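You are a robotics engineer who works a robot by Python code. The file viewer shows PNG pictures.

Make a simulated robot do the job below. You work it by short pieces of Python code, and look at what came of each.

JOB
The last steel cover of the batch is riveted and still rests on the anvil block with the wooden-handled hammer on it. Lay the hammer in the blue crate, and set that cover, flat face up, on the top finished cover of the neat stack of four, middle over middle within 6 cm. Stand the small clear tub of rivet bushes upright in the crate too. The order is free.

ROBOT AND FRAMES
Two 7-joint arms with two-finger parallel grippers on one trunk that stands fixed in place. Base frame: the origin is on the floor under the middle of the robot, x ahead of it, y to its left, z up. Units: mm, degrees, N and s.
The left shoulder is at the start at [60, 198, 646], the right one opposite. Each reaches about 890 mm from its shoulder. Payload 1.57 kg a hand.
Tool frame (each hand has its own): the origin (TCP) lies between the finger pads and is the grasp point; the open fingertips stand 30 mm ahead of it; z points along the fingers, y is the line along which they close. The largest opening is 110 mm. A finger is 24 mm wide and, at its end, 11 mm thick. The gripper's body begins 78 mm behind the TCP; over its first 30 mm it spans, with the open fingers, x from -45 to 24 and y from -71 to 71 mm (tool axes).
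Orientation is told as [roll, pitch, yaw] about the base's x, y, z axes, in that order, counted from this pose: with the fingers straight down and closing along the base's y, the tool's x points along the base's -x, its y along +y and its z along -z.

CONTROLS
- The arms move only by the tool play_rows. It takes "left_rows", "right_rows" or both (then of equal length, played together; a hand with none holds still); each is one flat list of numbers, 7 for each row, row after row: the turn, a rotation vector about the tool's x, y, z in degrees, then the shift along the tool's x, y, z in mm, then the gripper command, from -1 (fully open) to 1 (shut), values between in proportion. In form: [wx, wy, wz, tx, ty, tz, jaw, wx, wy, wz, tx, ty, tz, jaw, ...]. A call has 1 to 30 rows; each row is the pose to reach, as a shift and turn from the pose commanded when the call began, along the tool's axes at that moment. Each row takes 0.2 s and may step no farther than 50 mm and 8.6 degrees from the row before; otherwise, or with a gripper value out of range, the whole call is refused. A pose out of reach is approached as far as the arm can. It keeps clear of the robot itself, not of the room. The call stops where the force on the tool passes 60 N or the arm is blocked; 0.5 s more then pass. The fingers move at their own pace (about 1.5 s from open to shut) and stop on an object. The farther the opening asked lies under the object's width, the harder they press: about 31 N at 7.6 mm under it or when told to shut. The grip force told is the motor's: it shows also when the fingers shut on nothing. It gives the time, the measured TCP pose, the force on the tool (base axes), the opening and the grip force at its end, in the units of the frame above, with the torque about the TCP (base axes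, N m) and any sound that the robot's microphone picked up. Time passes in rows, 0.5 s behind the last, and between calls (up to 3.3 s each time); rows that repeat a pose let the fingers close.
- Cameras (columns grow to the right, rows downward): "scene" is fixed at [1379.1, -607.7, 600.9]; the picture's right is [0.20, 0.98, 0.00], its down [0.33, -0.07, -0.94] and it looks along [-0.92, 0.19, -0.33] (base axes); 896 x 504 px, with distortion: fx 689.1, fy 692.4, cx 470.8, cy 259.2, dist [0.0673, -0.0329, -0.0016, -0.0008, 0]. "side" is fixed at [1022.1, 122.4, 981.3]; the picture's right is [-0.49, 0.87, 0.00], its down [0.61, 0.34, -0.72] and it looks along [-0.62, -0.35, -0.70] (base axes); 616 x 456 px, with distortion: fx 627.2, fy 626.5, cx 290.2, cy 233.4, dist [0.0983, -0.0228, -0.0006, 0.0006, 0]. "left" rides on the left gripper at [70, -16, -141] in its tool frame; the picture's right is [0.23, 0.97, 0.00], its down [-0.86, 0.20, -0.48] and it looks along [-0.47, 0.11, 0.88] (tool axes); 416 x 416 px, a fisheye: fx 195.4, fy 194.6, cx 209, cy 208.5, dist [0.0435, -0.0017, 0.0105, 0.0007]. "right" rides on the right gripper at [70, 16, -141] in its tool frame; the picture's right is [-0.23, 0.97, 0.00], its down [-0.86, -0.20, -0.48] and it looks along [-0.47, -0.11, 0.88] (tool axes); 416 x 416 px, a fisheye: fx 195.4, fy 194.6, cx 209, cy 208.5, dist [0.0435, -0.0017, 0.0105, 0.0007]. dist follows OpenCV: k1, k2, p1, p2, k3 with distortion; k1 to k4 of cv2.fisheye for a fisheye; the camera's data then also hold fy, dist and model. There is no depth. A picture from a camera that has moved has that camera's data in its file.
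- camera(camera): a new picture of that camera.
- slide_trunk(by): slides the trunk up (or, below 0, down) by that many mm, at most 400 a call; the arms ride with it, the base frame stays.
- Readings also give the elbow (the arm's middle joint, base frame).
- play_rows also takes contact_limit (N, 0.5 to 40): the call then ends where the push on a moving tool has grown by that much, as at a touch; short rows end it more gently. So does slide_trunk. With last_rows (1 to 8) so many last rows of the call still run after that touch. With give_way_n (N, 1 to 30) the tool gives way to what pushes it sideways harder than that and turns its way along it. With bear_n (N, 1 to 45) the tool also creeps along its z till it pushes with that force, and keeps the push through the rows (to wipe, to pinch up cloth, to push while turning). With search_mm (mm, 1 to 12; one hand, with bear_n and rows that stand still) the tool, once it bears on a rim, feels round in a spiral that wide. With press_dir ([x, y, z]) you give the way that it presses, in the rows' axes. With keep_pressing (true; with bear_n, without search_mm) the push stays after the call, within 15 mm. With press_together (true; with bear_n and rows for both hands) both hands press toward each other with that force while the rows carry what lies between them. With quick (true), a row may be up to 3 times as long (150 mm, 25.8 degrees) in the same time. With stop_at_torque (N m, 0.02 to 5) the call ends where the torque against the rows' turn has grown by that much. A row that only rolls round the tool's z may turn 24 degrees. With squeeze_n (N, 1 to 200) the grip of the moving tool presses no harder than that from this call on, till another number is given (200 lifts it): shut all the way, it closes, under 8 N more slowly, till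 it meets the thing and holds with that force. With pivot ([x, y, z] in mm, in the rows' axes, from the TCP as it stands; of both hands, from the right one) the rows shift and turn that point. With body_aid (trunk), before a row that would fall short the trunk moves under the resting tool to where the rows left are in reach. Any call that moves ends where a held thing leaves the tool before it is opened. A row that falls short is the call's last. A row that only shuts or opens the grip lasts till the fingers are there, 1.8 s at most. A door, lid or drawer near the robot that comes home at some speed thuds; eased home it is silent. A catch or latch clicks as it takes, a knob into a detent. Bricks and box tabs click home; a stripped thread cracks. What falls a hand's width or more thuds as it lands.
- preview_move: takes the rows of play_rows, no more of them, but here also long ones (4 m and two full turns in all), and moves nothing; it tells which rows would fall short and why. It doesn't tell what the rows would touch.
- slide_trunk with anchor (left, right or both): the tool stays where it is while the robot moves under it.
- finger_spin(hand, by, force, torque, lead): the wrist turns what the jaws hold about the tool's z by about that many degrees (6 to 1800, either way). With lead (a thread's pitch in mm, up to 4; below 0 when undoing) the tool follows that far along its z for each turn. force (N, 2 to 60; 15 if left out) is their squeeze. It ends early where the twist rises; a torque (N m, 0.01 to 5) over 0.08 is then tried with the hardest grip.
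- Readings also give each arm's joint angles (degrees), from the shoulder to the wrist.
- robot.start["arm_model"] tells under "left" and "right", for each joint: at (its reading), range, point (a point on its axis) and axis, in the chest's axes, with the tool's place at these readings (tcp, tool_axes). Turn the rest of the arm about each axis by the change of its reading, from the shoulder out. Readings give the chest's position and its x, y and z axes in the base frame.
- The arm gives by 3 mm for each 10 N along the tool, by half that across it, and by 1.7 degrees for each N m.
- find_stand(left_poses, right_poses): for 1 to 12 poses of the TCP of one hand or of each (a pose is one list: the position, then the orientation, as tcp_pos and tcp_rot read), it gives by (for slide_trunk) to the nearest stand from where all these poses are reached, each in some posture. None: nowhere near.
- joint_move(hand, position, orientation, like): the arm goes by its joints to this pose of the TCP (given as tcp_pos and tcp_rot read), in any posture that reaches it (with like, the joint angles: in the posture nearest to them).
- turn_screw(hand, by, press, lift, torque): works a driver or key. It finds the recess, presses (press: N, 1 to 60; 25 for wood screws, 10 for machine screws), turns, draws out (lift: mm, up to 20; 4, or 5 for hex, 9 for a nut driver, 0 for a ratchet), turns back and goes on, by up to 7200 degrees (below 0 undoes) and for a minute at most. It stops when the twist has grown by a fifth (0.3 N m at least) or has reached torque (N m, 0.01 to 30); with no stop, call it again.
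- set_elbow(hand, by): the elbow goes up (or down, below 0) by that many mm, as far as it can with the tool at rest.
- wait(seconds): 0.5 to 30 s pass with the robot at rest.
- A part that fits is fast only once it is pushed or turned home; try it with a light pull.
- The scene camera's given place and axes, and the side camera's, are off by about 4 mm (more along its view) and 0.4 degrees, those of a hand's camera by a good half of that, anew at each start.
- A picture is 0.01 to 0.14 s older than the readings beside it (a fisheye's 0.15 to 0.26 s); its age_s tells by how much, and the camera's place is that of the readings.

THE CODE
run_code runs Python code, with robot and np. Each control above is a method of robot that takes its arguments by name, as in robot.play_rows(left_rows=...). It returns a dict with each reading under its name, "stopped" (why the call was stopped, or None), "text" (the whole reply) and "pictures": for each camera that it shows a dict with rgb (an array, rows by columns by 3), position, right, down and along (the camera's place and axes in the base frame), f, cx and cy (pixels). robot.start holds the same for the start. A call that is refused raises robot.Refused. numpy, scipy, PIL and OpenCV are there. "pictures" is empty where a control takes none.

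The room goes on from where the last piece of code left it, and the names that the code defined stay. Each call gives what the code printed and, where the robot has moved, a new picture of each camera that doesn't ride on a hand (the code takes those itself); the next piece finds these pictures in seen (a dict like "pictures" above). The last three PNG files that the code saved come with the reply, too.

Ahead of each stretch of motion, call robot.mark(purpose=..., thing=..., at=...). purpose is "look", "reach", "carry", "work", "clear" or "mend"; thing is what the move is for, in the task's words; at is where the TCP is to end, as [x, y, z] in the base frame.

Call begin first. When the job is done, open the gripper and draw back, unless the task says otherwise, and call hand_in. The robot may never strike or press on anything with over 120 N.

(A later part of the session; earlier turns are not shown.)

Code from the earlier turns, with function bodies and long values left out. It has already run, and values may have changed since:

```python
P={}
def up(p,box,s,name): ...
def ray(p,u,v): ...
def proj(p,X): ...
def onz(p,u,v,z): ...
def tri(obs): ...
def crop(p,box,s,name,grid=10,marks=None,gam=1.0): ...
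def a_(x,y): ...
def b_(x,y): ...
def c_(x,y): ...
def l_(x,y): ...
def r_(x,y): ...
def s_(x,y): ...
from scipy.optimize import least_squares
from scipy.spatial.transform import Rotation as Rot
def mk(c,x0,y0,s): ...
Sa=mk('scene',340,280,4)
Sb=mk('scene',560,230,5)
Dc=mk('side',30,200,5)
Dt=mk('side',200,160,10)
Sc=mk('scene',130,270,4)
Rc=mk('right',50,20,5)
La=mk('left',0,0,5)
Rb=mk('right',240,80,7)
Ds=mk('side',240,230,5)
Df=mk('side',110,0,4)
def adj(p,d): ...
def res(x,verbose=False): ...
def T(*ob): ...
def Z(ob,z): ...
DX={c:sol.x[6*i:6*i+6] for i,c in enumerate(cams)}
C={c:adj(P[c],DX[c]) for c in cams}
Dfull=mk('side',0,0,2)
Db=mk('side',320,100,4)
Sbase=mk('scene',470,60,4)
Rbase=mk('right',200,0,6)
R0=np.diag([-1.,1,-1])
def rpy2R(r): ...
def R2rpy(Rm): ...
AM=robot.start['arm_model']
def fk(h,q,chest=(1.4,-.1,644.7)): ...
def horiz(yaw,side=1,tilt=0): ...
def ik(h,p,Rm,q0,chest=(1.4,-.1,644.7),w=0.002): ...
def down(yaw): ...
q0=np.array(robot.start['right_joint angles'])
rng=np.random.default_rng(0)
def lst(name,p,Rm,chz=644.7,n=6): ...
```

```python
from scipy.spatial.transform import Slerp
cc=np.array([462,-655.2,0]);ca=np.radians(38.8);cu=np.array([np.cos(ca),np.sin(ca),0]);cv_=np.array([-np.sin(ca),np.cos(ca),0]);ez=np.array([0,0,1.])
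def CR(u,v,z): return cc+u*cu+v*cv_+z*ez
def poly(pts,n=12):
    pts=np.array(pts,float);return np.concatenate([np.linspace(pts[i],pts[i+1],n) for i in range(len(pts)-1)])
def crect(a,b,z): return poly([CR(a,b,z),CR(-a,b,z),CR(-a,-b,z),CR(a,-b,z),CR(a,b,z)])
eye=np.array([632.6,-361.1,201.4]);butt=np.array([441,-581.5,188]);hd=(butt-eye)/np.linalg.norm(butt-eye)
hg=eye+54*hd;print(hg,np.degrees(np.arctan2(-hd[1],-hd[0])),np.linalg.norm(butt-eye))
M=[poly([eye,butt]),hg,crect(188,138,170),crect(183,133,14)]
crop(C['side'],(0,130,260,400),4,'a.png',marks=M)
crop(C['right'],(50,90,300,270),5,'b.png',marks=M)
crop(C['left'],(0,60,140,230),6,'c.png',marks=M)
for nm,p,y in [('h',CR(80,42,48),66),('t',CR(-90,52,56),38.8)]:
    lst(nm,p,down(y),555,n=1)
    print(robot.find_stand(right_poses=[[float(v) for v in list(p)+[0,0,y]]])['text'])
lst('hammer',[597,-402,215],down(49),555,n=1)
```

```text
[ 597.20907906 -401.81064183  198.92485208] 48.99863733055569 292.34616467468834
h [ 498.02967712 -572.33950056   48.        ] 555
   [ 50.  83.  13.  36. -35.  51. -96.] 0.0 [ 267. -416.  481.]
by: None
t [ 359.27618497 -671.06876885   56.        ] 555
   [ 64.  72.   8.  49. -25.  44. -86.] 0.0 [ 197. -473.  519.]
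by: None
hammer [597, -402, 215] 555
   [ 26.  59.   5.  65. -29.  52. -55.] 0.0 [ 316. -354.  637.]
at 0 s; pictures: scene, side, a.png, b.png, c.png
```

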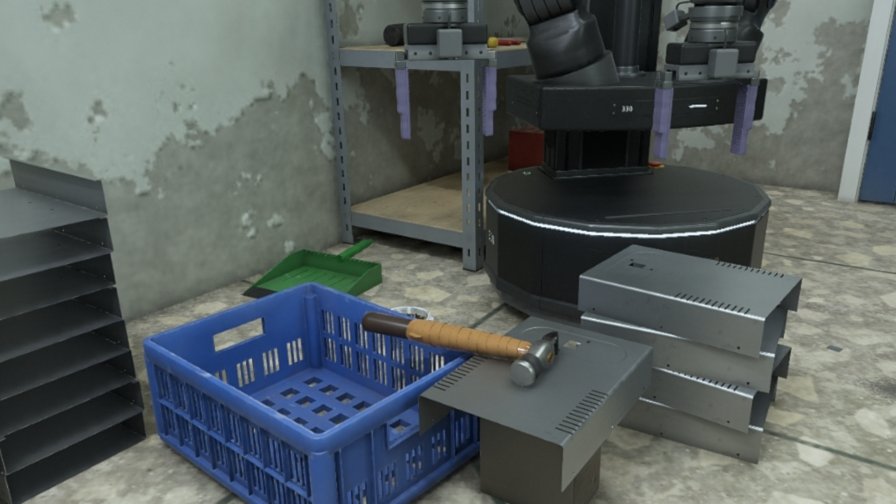

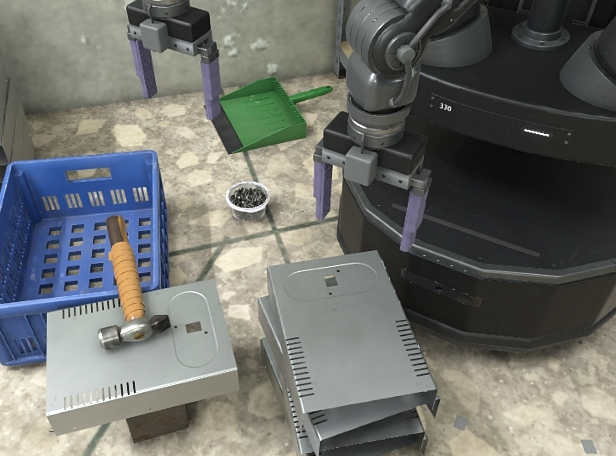

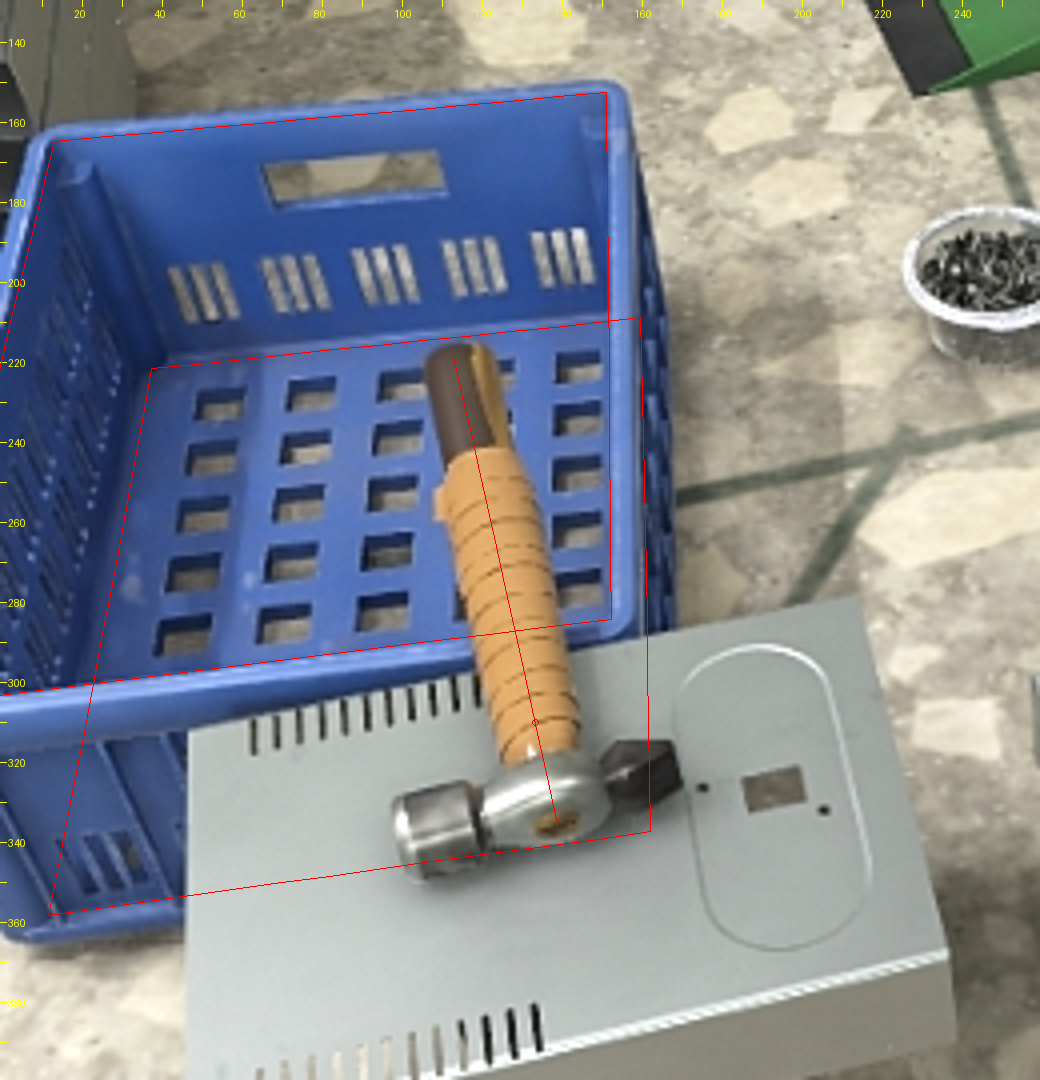

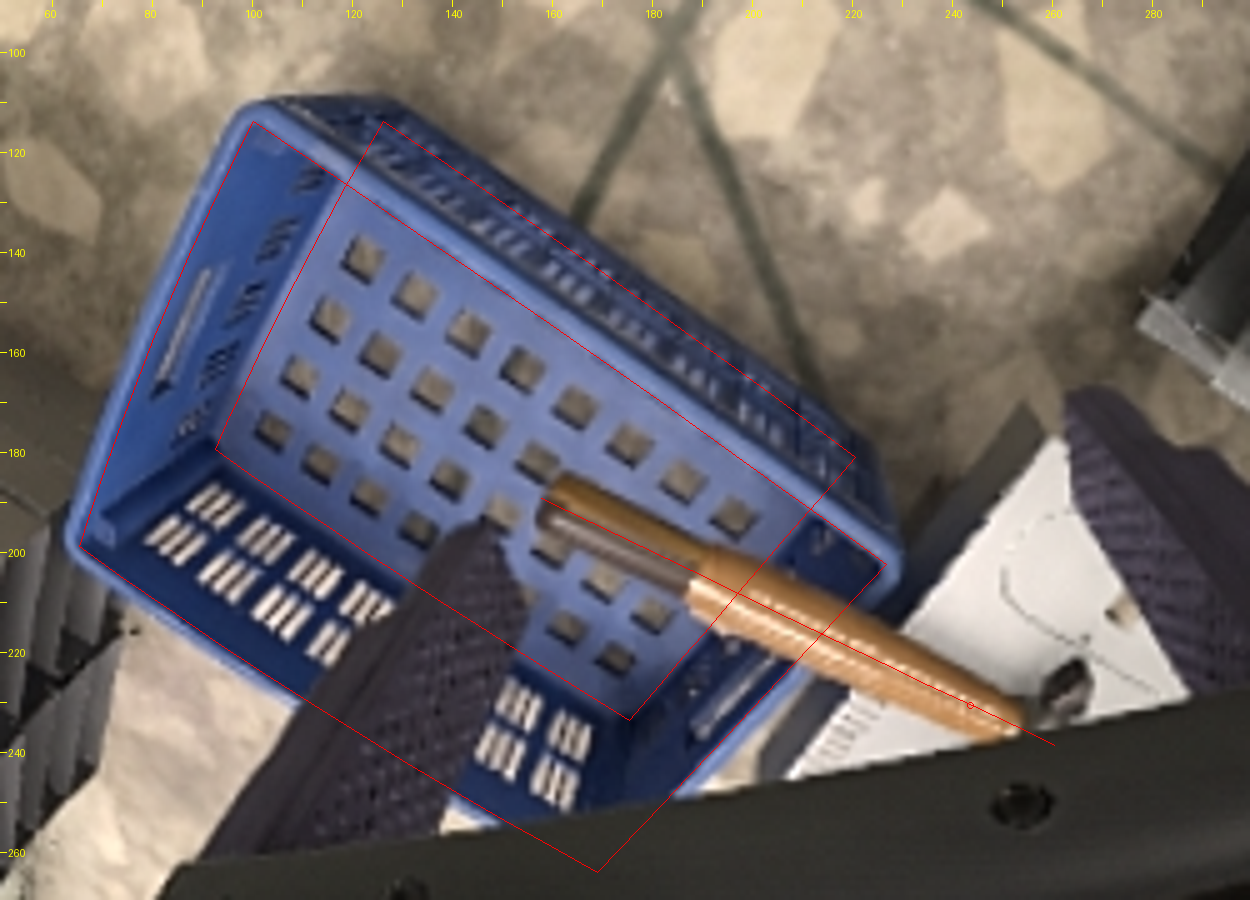

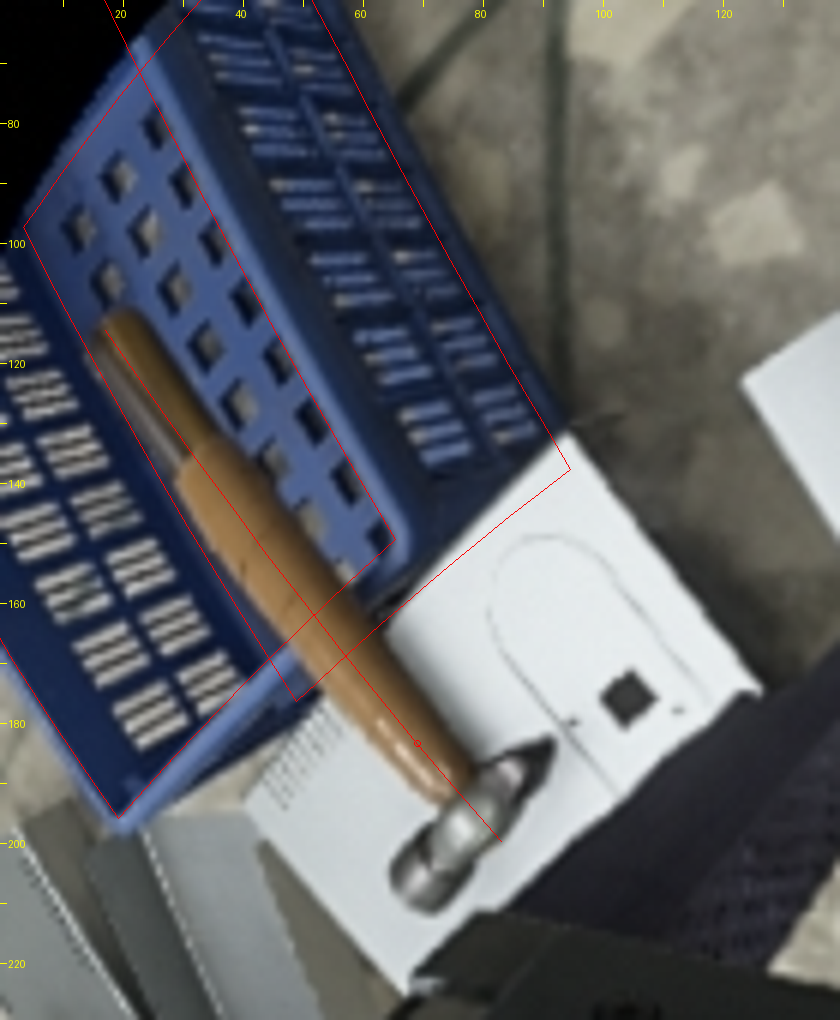

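```python
def fs(p,Rm): return robot.find_stand(right_poses=[[float(v) for v in list(p)+list(R2rpy(Rm))]])['text']
sh=np.array([60.5,-197.6,645.3])
for z in (200,160,130,100,80,56):
    p=CR(-90,52,z);p2=CR(80,42,z)
    print(z,fs(p,down(38.8)),np.linalg.norm(p+243*ez-sh).round(),fs(p2,down(66)),np.linalg.norm(p2+243*ez-sh).round())
cur=[np.array(robot.start['right_tcp_pos']),rpy2R(robot.start['right_tcp_rot'])]
def rows_for(poses,base=None):
    p0,R0_=base or cur; out=[]
    for p,Rm,gap in poses:
        out+=list(np.degrees(Rot.from_matrix(R0_.T@Rm).as_rotvec()))+list(R0_.T@(np.array(p)-p0))+[float(np.clip(1-gap/55,-1,1))]
    return [float(v) for v in out]
print(robot.preview_move(right_rows=rows_for([(CR(80,42,250),down(66),110),(CR(80,42,138),down(66),110),(CR(80,42,48),down(66),110)]))['text'])
print(robot.preview_move(right_rows=rows_for([(CR(-90,52,250),down(39),110),(CR(-90,52,146),down(39),110),(CR(-90,52,56),down(39),110)]))['text'])
print(robot.preview_move(right_rows=rows_for([([597,-402,400],down(49),110),([597,-402,305],down(49),110),([597,-402,215],down(49),110)])))
```

```text
200 by: 0.0 595.0 by: 0.0 611.0
160 by: 0.0 610.0 by: None 625.0
130 by: None 623.0 by: None 637.0
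100 by: None 636.0 by: None 651.0
80 by: None 646.0 by: None 660.0
56 by: None 658.0 by: None 672.0
right hand would fall short: row 3 (row 3: the arm is stretched; short by 57.0 mm and 0.0 degrees; no clear posture reaches the last pose from here; with body_aid the robot looks for a place from which the rows are in reach)
right hand would fall short: row 3 (row 3: the arm is stretched; short by 20.0 mm and 0.0 degrees; the last pose is in reach with the trunk moved by -50.0 mm; with body_aid the robot looks for a place from which the rows are in reach)
{'stopped': None, 'text': 'every row is in reach', 'every row is in reach': '', 'pictures': {}}
at 0 s; pictures: scene, side
```

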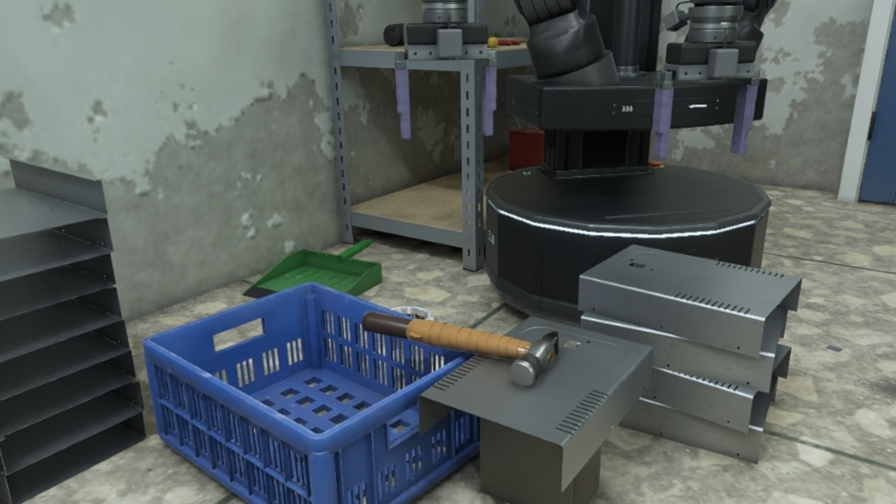

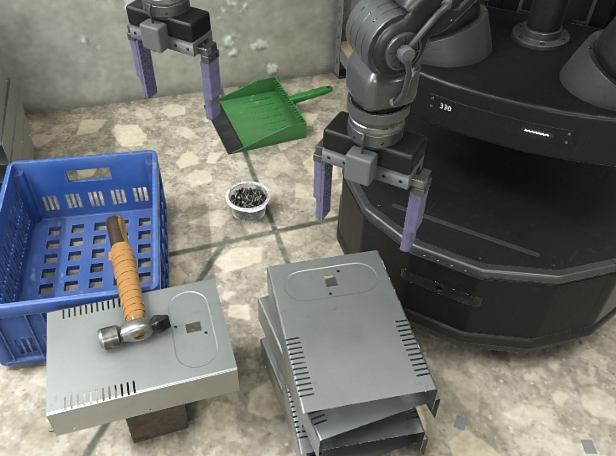

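```python
from scipy.interpolate import PchipInterpolator
from scipy.ndimage import gaussian_filter1d
gapc=110.
def plan(wps,v=38,w=6.5,blend=25,base=None,g0=None,nmin=3):
    p0,R0_=base or cur
    pts=[(np.array(p0,float),R0_,gapc if g0 is None else g0)]+[(np.array(p,float),Rm,g) for p,Rm,g in wps]
    Ps=[];Qs=[];Gs=[]
    for (pa,Ra,ga),(pb,Rb_,gb) in zip(pts[:-1],pts[1:]):
        ang=np.degrees(Rot.from_matrix(Ra.T@Rb_).magnitude())
        n=max(2,int(np.ceil(max(np.linalg.norm(pb-pa),ang*v/w))))
        t=np.arange(n)/n
        Ps.append(pa+(pb-pa)*t[:,None]);Gs.append(ga+(gb-ga)*t)
        Qs.append(Slerp([0,1],Rot.from_matrix([Ra,Rb_]))(t).as_quat())
    Ps=np.vstack(Ps+[pts[-1][0][None]]);Gs=np.r_[np.concatenate(Gs),pts[-1][2]];Qs=np.vstack(Qs+[Rot.from_matrix(pts[-1][1]).as_quat()[None]])
    for i in range(1,len(Qs)):
        if Qs[i]@Qs[i-1]<0: Qs[i]*=-1
    A=np.c_[Ps,Qs];N=len(A)
    if blend and len(wps)>1:
        k=min(N-1,int(4*blend));Ap=np.pad(A,((k,k),(0,0)),mode='reflect',reflect_type='odd')
        A=gaussian_filter1d(Ap,blend,axis=0,mode='nearest')[k:k+N];A[-1]=np.r_[Ps[-1],Qs[-1]]
    n=nmin
    while True:
        sp=np.minimum(1,np.minimum(np.arange(1,n+1)/2.5,(np.arange(n,0,-1)-.3)/3))
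        if sp.sum()*v>=N-1: break
        n+=1
    s=np.cumsum(sp)/sp.sum()*(N-1);out=[]
    for si in s:
        a=np.array([np.interp(si,np.arange(N),A[:,j]) for j in range(7)])
        out.append((a[:3],Rot.from_quat(a[3:]).as_matrix(),float(np.interp(si,np.arange(N),Gs))))
    return out
def show(r):
    print('stopped',r['stopped'],'t',r['time_s'])
    for k in r:
        if k.startswith('right_') or k in('left_tcp_pos','chest position') or not(k.startswith('left_') or k in('stopped','text','time_s','pictures','chest axes')): print(' ',k,r[k])
def sync(r):
    cur[0]=np.array(r['right_tcp_pos'],float);cur[1]=rpy2R(r['right_tcp_rot'])
def play(poses,check=True,**kw):
    global gapc,last
    rows=rows_for(poses)
    if check:
        t=robot.preview_move(right_rows=rows)['text']
        if 'every row' not in t: raise RuntimeError(t)
    r=robot.play_rows(right_rows=rows,**kw);last=r
    gapc=poses[-1][2]
    if r['stopped']: sync(r)
    else: cur[0]=np.array(poses[-1][0],float);cur[1]=poses[-1][1]
    print(len(poses),'rows; aim',np.round(poses[-1][0],1),R2rpy(poses[-1][1]).round(1));show(r);return r
Rt0={h:rpy2R(robot.start[h+'_tcp_rot']) for h in('left','right')}
def cam(c):
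    p=robot.camera(camera=c)['pictures'][c]
    if c in('left','right'):
        B0=np.stack([P[c][k] for k in('right','down','along')],1);B=np.stack([p[k] for k in('right','down','along')],1);Q=B@B0.T
        return adj(p,np.r_[Q@DX[c][:3],Q@DX[c][3:]])
    return adj(p,DX[c])
HG=np.array([597.8,-402.6,215.5])
robot.mark(purpose='reach',thing='wooden-handled hammer',at=[float(v) for v in HG])
r=robot.slide_trunk(by=-90);show(r);sync(r)
r=play(plan([(HG+[-25,-4,105],down(45),75),(HG+[0,0,50],down(49),70)]))
p=cam('right');crop(p,(60,40,360,300),4,'a.png',marks=[poly([eye,butt]),hg])
```

```text
stopped None t 1.7
  left_tcp_pos [452.6, -86.2, 347.0]
  right_tcp_pos [366.8, -442.2, 375.7]
  right_tcp_rot [0.1, 0.2, 0.0]
  right_contact_force [0.3, 0.0, -0.8]
  right_torque [0.01, 0.0, -0.03]
  right_finger_gap 109.8
  right_finger_force 0.0
  right_joint angles [29.4, 6.6, -4.9, 117.4, -22.1, 46.6, -20.2]
  right_elbow [125.2, -338.2, 825.2]
  trunk travel left (down, up) [-4.0, 586.0]
  chest position [0.8, -1.0, 555.3]
11 rows; aim [ 597.8 -402.6  265.5] [ 0.  0. 49.]
stopped None t 5.3
  left_tcp_pos [453.1, -86.5, 346.9]
  right_tcp_pos [597.8, -402.3, 267.7]
  right_tcp_rot [-0.2, -0.3, 49.1]
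  right_contact_force [-0.7, -1.2, 0.3]
  right_torque [-0.01, 0.02, 0.0]
  right_finger_gap 69.2
  right_finger_force 0.1
  right_joint angles [24.2, 51.9, 5.2, 67.6, -27.6, 55.8, -55.6]
  right_elbow [305.1, -351.9, 671.2]
  right joints allow a turn about the tool's z of [260.0, -130.0]
  trunk travel left (down, up) [-4.0, 586.0]
  chest position [1.2, -0.9, 555.3]
at 5 s; pictures: scene, side, a.png
```

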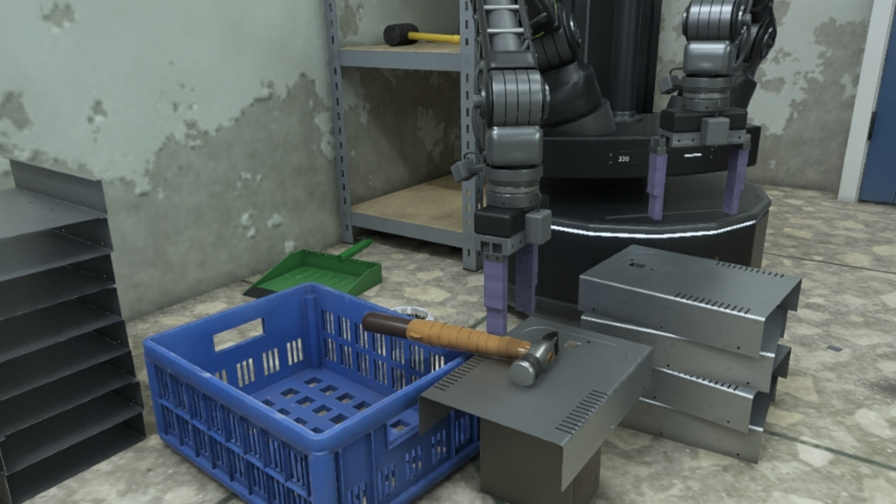

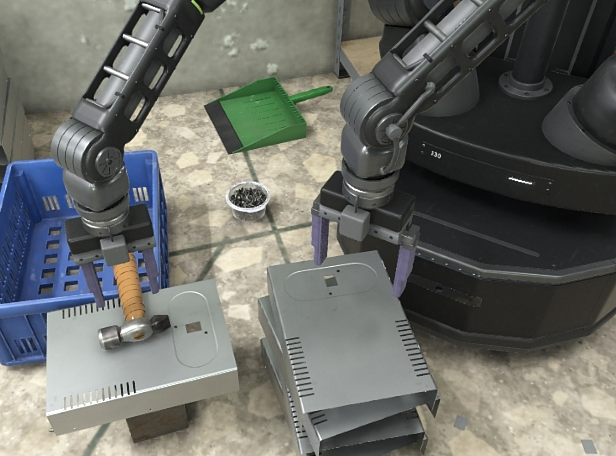

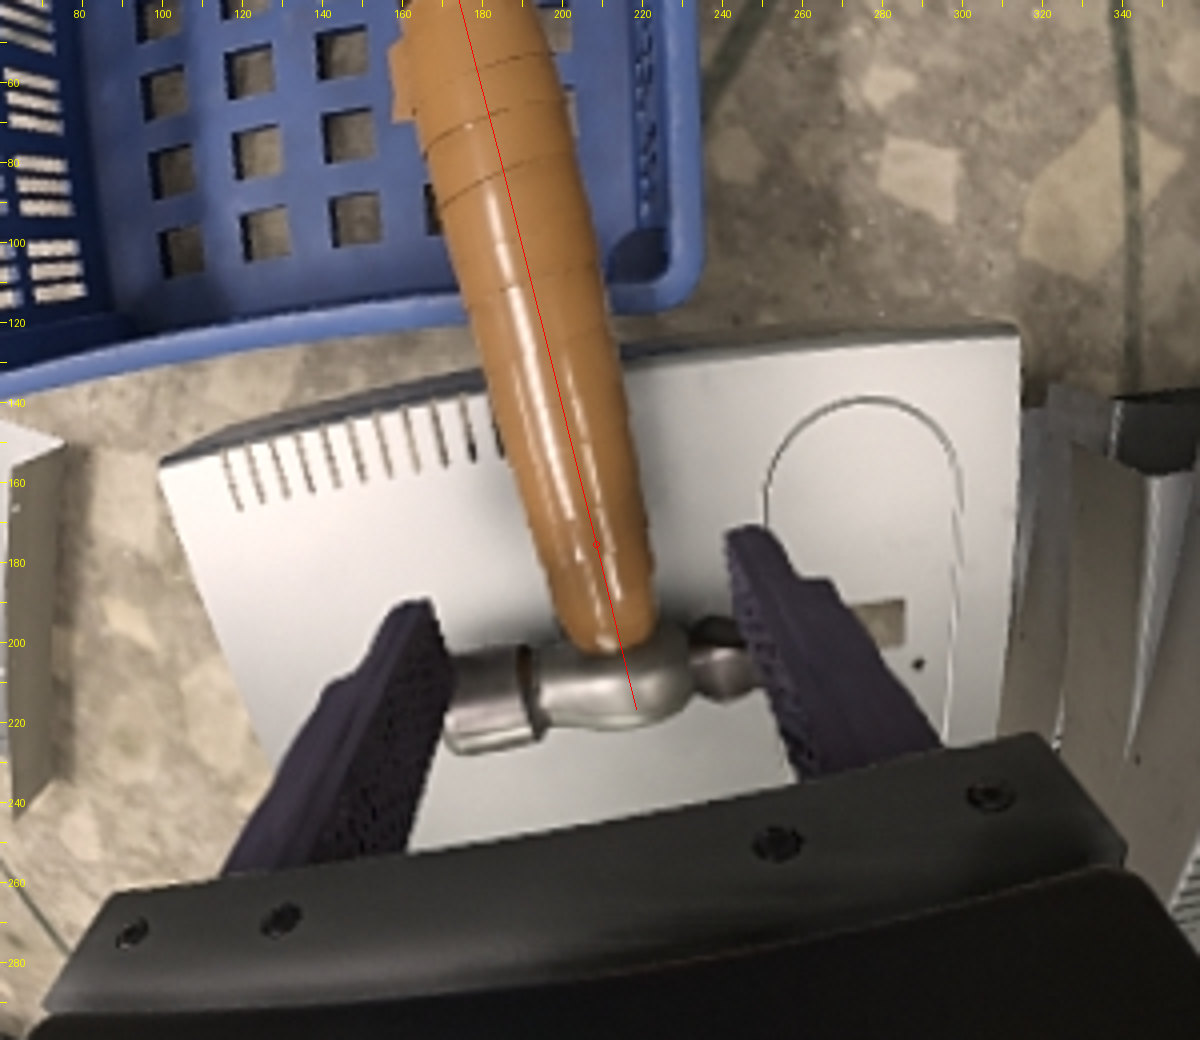

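```python
pH=p
print('cover corners from hand cam',onz(p,60+1020/4-.5,40+336/4-.5,182.5),onz(p,60+160/4-.5,40+468/4-.5,182.5))
g=HG+[0.3,-0.3,-1]
r=play(plan([(g,down(49),58)],v=20)+[(g,down(49),0)])
```

```text
cover corners from hand cam [ 470.55991133 -337.73241655  182.5       ] [ 658.7514151 -528.0101899  182.5      ]
6 rows; aim [ 598.1 -402.9  214.5] [ 0.  0. 49.]
stopped None t 7.5
  left_tcp_pos [453.1, -86.5, 346.8]
  right_tcp_pos [597.4, -402.1, 216.4]
  right_tcp_rot [0.0, -0.2, 49.1]
  right_contact_force [-0.3, 0.4, -0.4]
  right_torque [-0.03, 0.0, 0.01]
  right_finger_gap 29.9
  right_finger_force 30.2
  right_joint angles [25.1, 58.0, 4.3, 64.9, -28.2, 52.2, -55.6]
  right_elbow [319.5, -355.9, 640.0]
  right joints allow a turn about the tool's z of [260.0, -130.0]
  trunk travel left (down, up) [-4.0, 586.0]
  chest position [1.2, -0.9, 555.2]
at 8 s; pictures: scene, side
```

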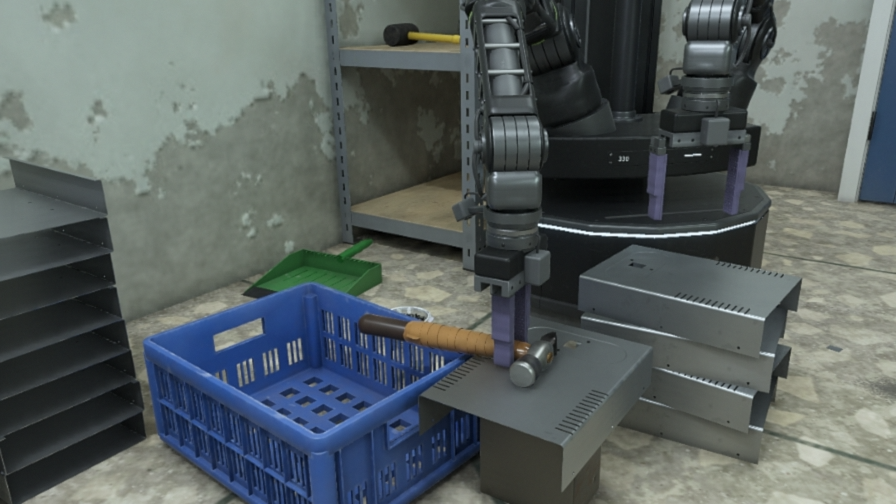

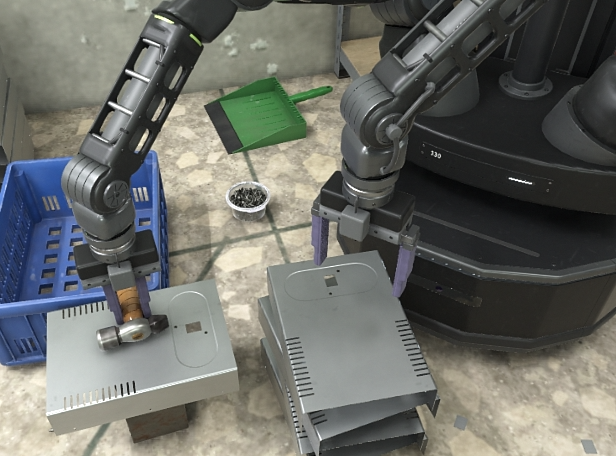

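```python
HP=CR(82,46,47)
robot.mark(purpose='carry',thing='wooden-handled hammer',at=[float(v) for v in HP])
r=play(plan([(g+[-2,-4,45],down(49),0)],v=18))
p=cam('right');crop(p,(60,0,360,300),3,'a.png')
```

```text
5 rows; aim [ 596.1 -406.9  259.5] [ 0.  0. 49.]
stopped None t 8.9
  left_tcp_pos [454.8, -86.3, 346.8]
  right_tcp_pos [595.3, -407.5, 260.4]
  right_tcp_rot [0.1, -0.2, 49.1]
  right_contact_force [-0.6, -0.6, -6.0]
  right_torque [0.07, 0.08, 0.0]
  right_finger_gap 29.7
  right_finger_force 30.6
  right_joint angles [24.5, 52.3, 4.9, 67.5, -27.4, 55.6, -56.1]
  right_elbow [304.7, -353.5, 670.6]
  right joints allow a turn about the tool's z of [260.0, -130.0]
  trunk travel left (down, up) [-4.0, 586.0]
  chest position [1.7, -0.4, 555.6]
at 9 s; pictures: scene, side, a.png
```

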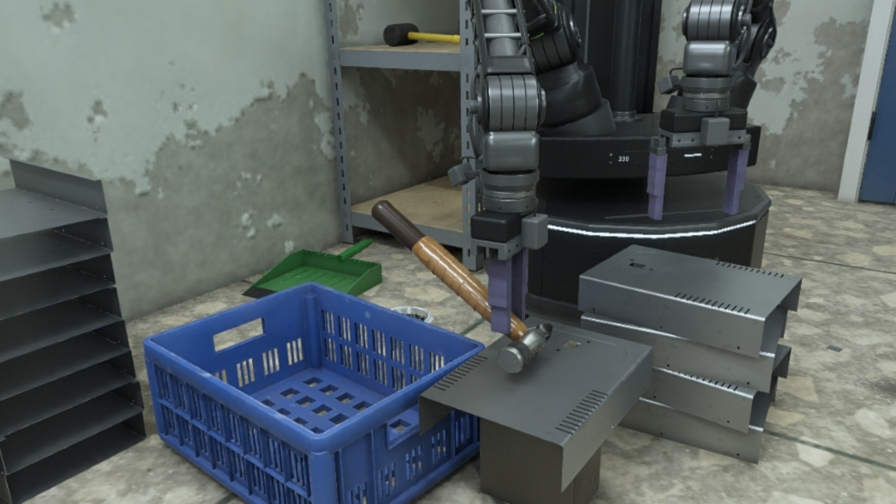

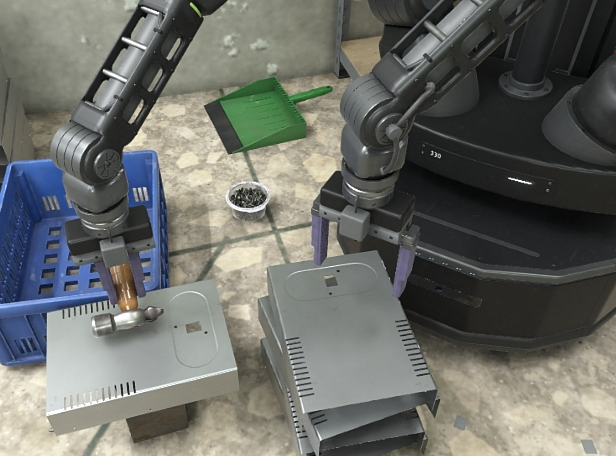

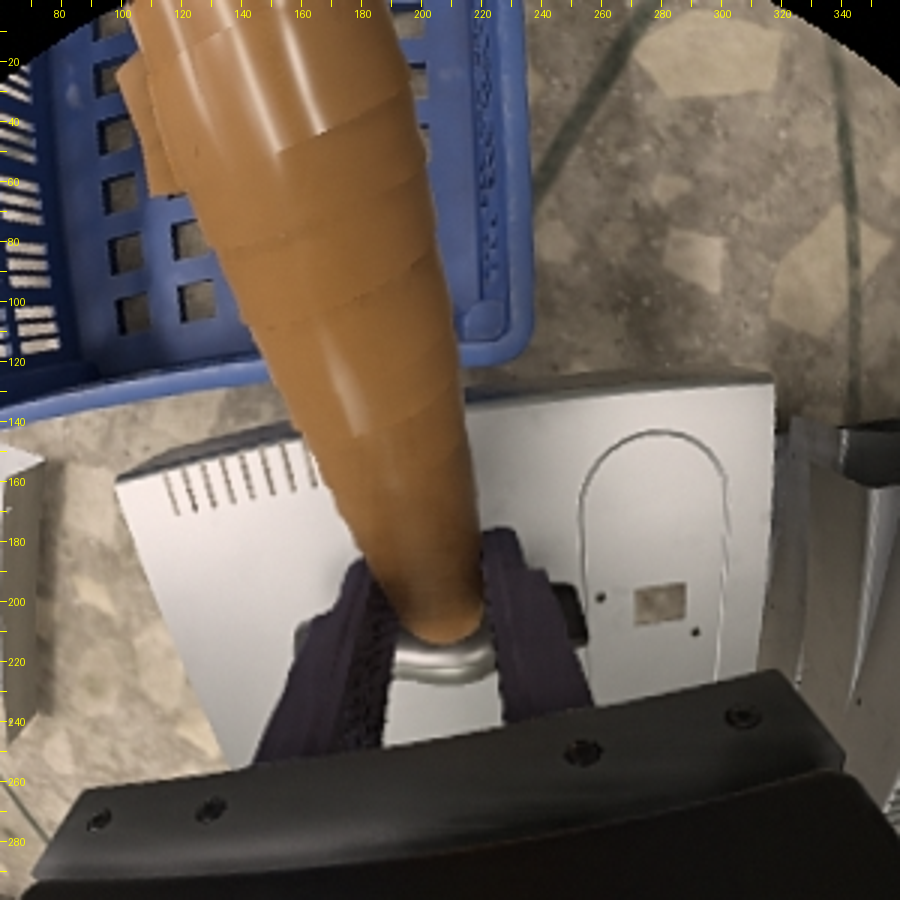

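```python
s1=cam('scene');d1=cam('side');l1=cam('left')
crop(s1,(360,180,600,400),5,'a.png',gam=.8);crop(d1,(60,230,200,360),7,'b.png');crop(l1,(0,40,160,240),5,'c.png')
print(np.abs(s1['rgb'][195:230,365:400].astype(float)-seen['scene']['rgb'][195:230,365:400]).mean())
```

```text
0.8059863945578232
at 9 s; pictures: a.png, b.png, c.png
```

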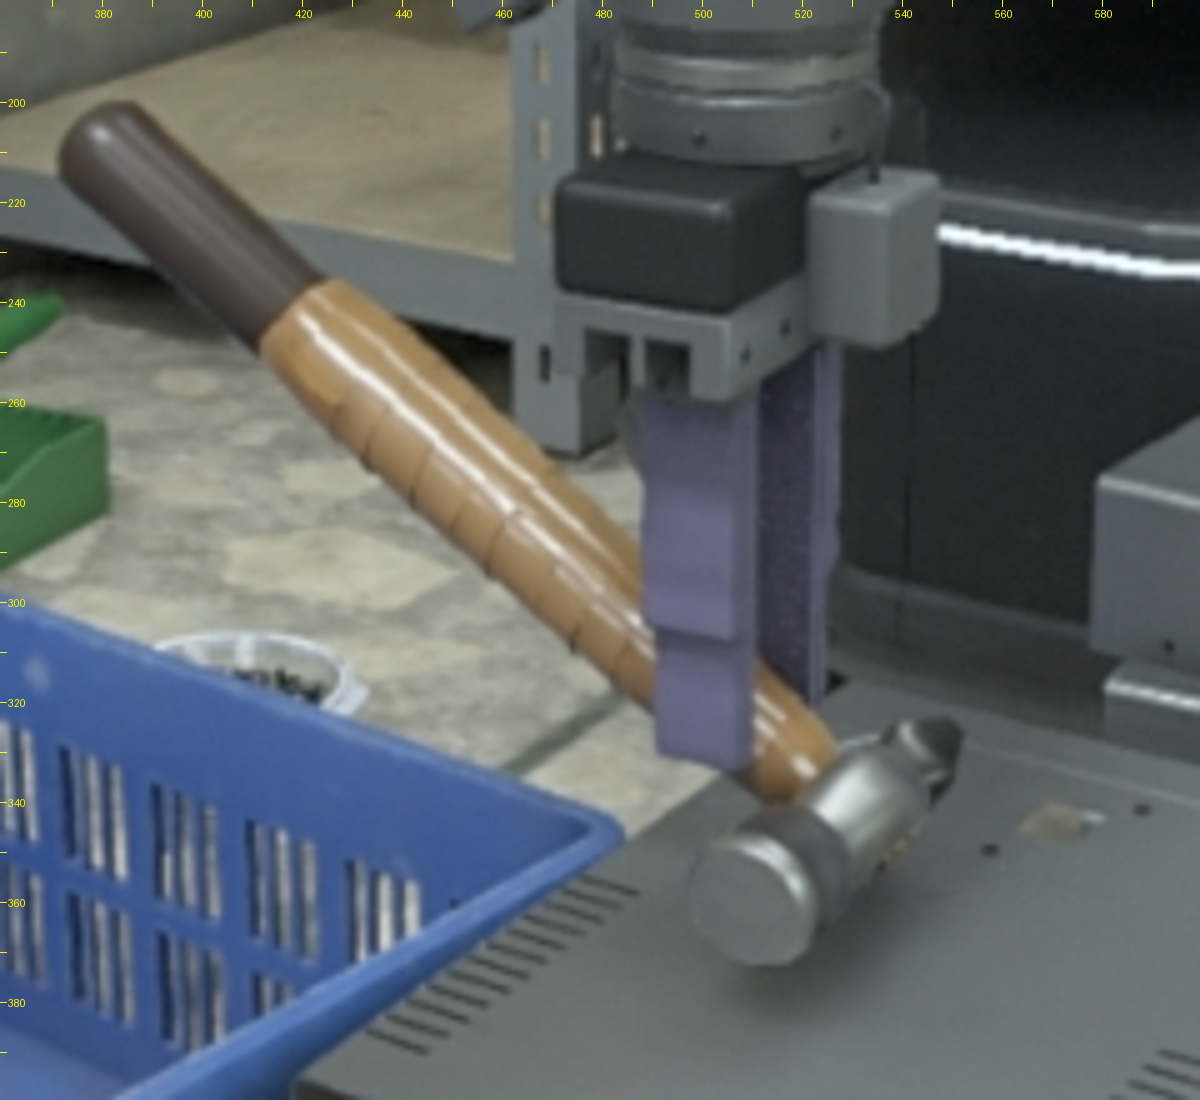

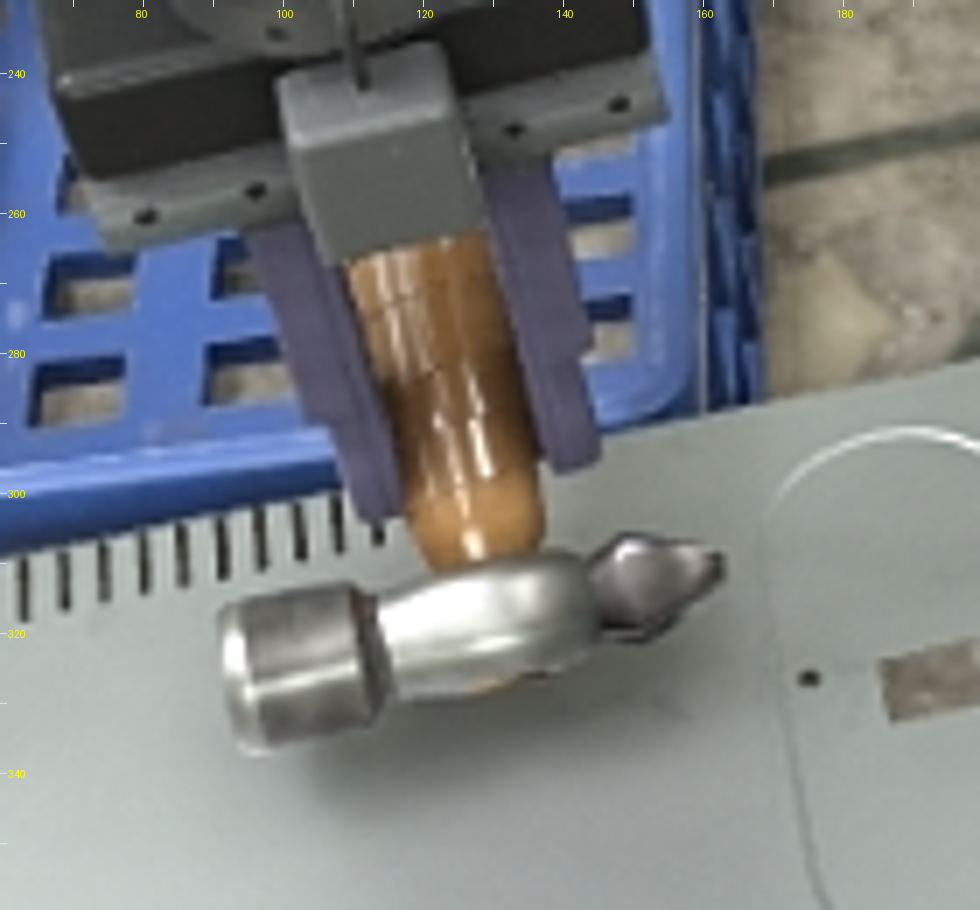

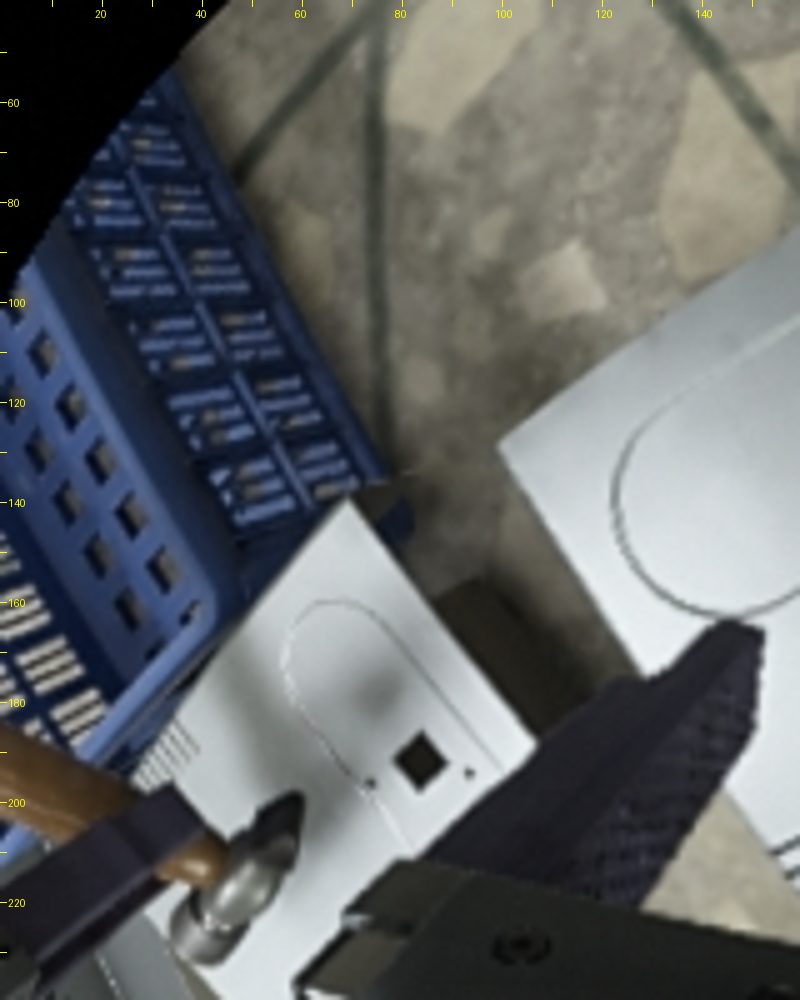

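```python
face=tri([(s1,360+750/5-.5,180+905/5-.5),(d1,60+228/7-.5,230+678/7-.5)]);print(face)
o,d=ray(s1,360+88/5-.5,180+128/5-.5);n=down(49)[:,1];tcp=np.array(last['right_tcp_pos'])
B=o+d*((tcp-o)@n)/(d@n);print(B,B-tcp)
o,d=ray(s1,360+795/5-.5,180+765/5-.5);Hn=o+d*((tcp-o)@n)/(d@n);print(Hn,Hn-tcp,np.degrees(np.arctan2((B-Hn)[2],np.linalg.norm((B-Hn)[:2]))))
pl=plan([(cur[0]+[-10,-15,15],down(50),0),(HP+[0,0,215],down(66),0),(HP+[0,0,42],down(66),0)],v=28,blend=22)
print(len(pl));print([ (np.round([(q[0]-cc)@cu,(q[0]-cc)@cv_,q[0][2]]).tolist()) for q in pl])
print(robot.preview_move(right_rows=rows_for(pl+[(HP+[0,0,-3],down(66),0)]))['text'])
```

```text
(array([ 661.9, -421.7,  217.9]), [0.7, 0.7])
[ 466.48180287 -555.68838426  364.31959798] [-128.81819713 -148.18838426  103.91959798]
[ 606.07590148 -395.10374338  225.18994256] [ 10.77590148  12.39625662 -35.21005744] 33.17971986838074
16
[[252.0, 107.0, 264.0], [234.0, 101.0, 270.0], [211.0, 92.0, 272.0], [186.0, 83.0, 270.0], [161.0, 75.0, 268.0], [136.0, 66.0, 266.0], [112.0, 57.0, 264.0], [93.0, 50.0, 256.0], [84.0, 47.0, 239.0], [82.0, 46.0, 214.0], [82.0, 46.0, 187.0], [82.0, 46.0, 161.0], [82.0, 46.0, 134.0], [82.0, 46.0, 110.0], [82.0, 46.0, 95.0], [82.0, 46.0, 89.0]]
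every row is in reach
at 9 s; pictures: scene, side
```

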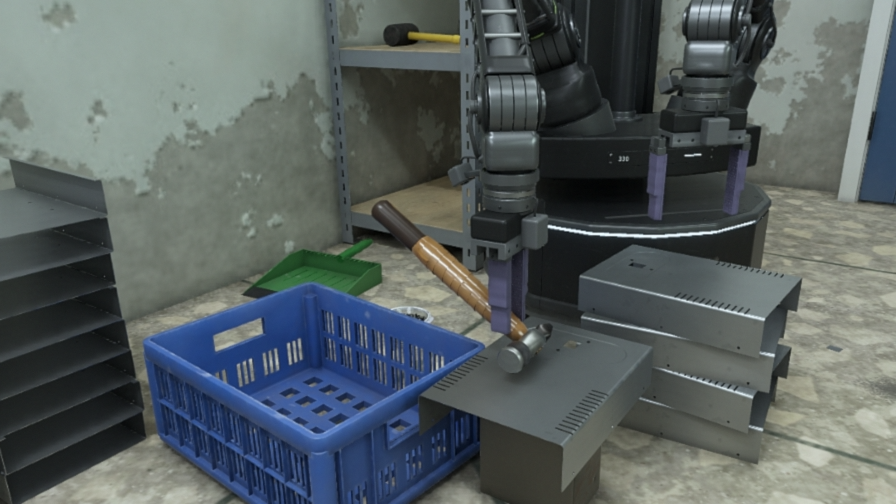

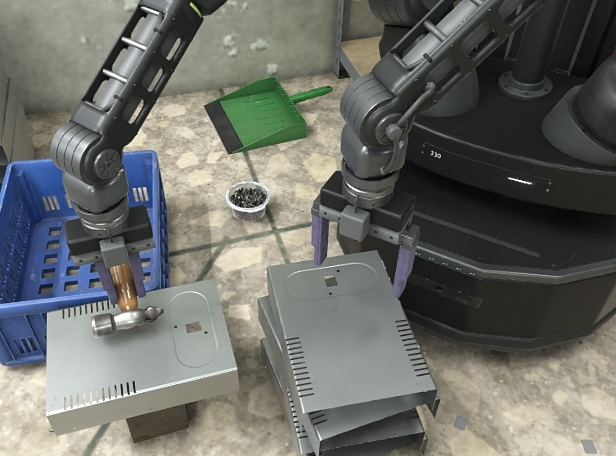

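```python
r=play(pl)
p=cam('right');crop(p,(0,0,416,300),3,'a.png')
```

```text
16 rows; aim [ 497.1 -568.    89. ] [ 0.  0. 66.]
stopped None t 12.5
  left_tcp_pos [454.8, -86.3, 346.8]
  right_tcp_pos [497.3, -568.2, 90.0]
  right_tcp_rot [-0.3, 0.2, 65.7]
  right_contact_force [0.4, 0.6, -7.2]
  right_torque [0.0, 0.05, -0.03]
  right_finger_gap 29.7
  right_finger_force 30.7
  right_joint angles [47.8, 71.0, 8.1, 51.3, -30.1, 46.5, -93.1]
  right_elbow [267.6, -428.1, 543.0]
  right joints allow a turn about the tool's z of [290.0, -90.0]
  trunk travel left (down, up) [-4.0, 586.0]
  chest position [1.5, -0.7, 555.2]
at 13 s; pictures: scene, side, a.png
```

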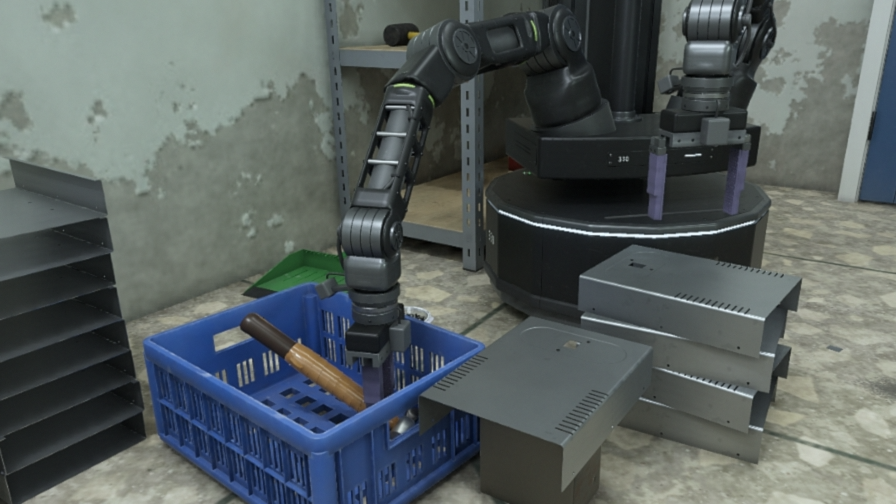

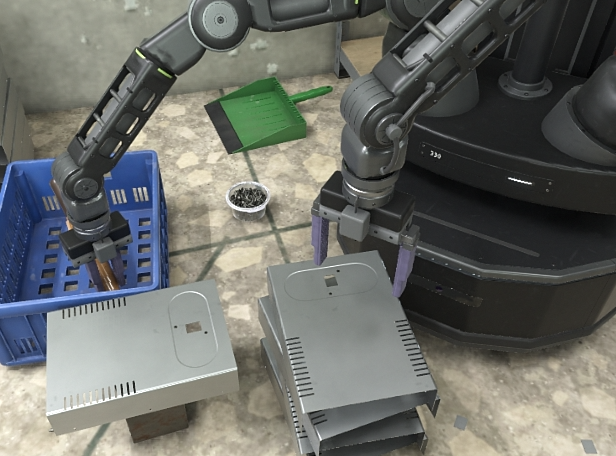

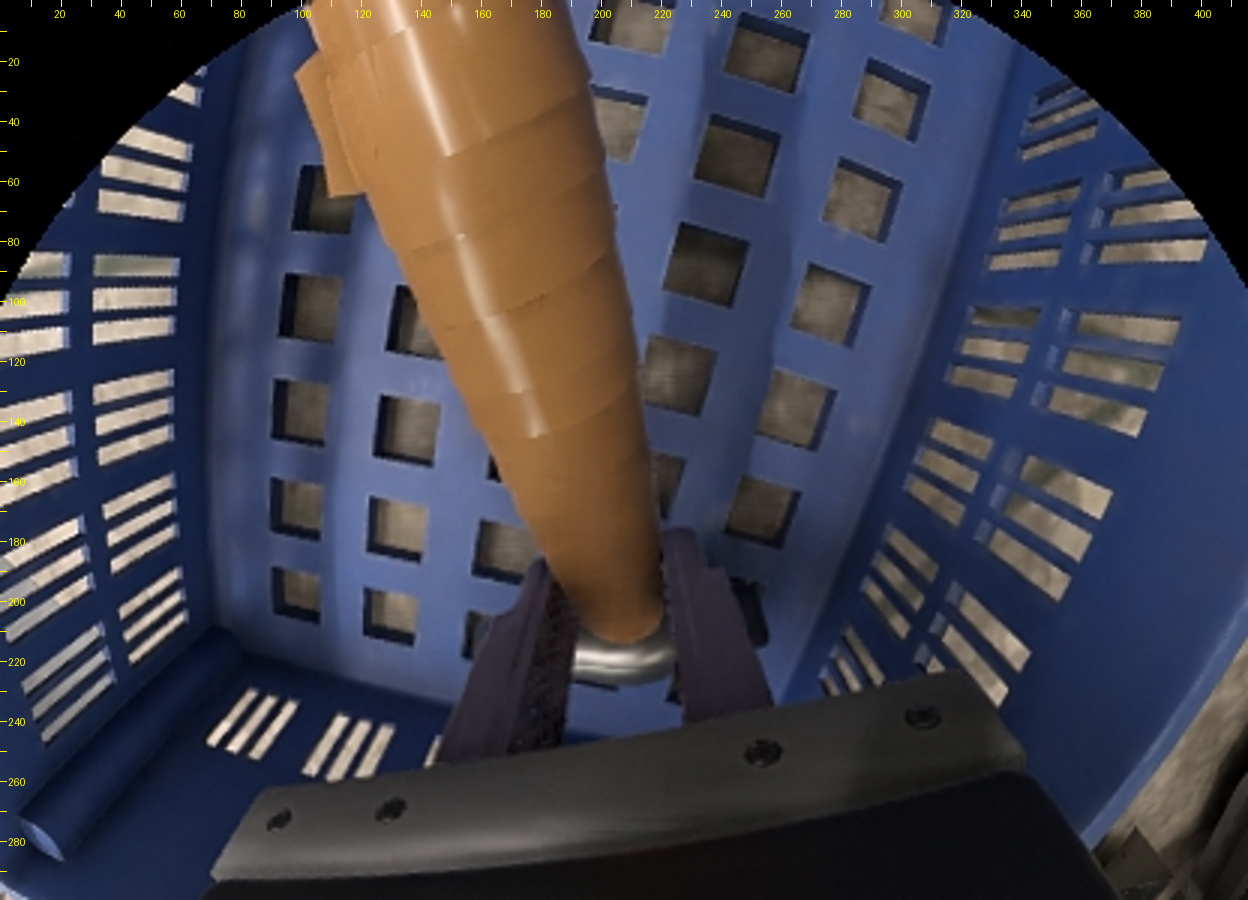

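```python
bx=down(66)[:,0]
pl=[(np.r_[(HP+bx*b)[:2],z],down(66),0) for z,b in [(84,0),(79,0),(74,0),(69,2.5),(64,4.5),(59,6),(54,7),(50,7),(47,7)]]
r=play(pl,contact_limit=22)
p=cam('right');crop(p,(0,0,416,300),3,'a.png')
```

```text
9 rows; aim [ 494.2 -574.4   47. ] [ 0.  0. 66.]
stopped None t 14.9
  left_tcp_pos [454.7, -86.3, 346.8]
  right_tcp_pos [495.4, -575.1, 49.9]
  right_tcp_rot [-0.2, -0.1, 65.8]
  right_contact_force [-0.6, -0.8, -2.2]
  right_torque [0.11, 0.04, 0.0]
  right_finger_gap 29.9
  right_finger_force 30.8
  right_joint angles [48.7, 80.2, 8.7, 39.6, -29.5, 48.2, -96.6]
  right_elbow [266.8, -415.6, 494.4]
  right joints allow a turn about the tool's z of [290.0, -80.0]
  trunk travel left (down, up) [-4.0, 586.0]
  chest position [1.4, -0.6, 555.2]
at 15 s; pictures: scene, side, a.png
```

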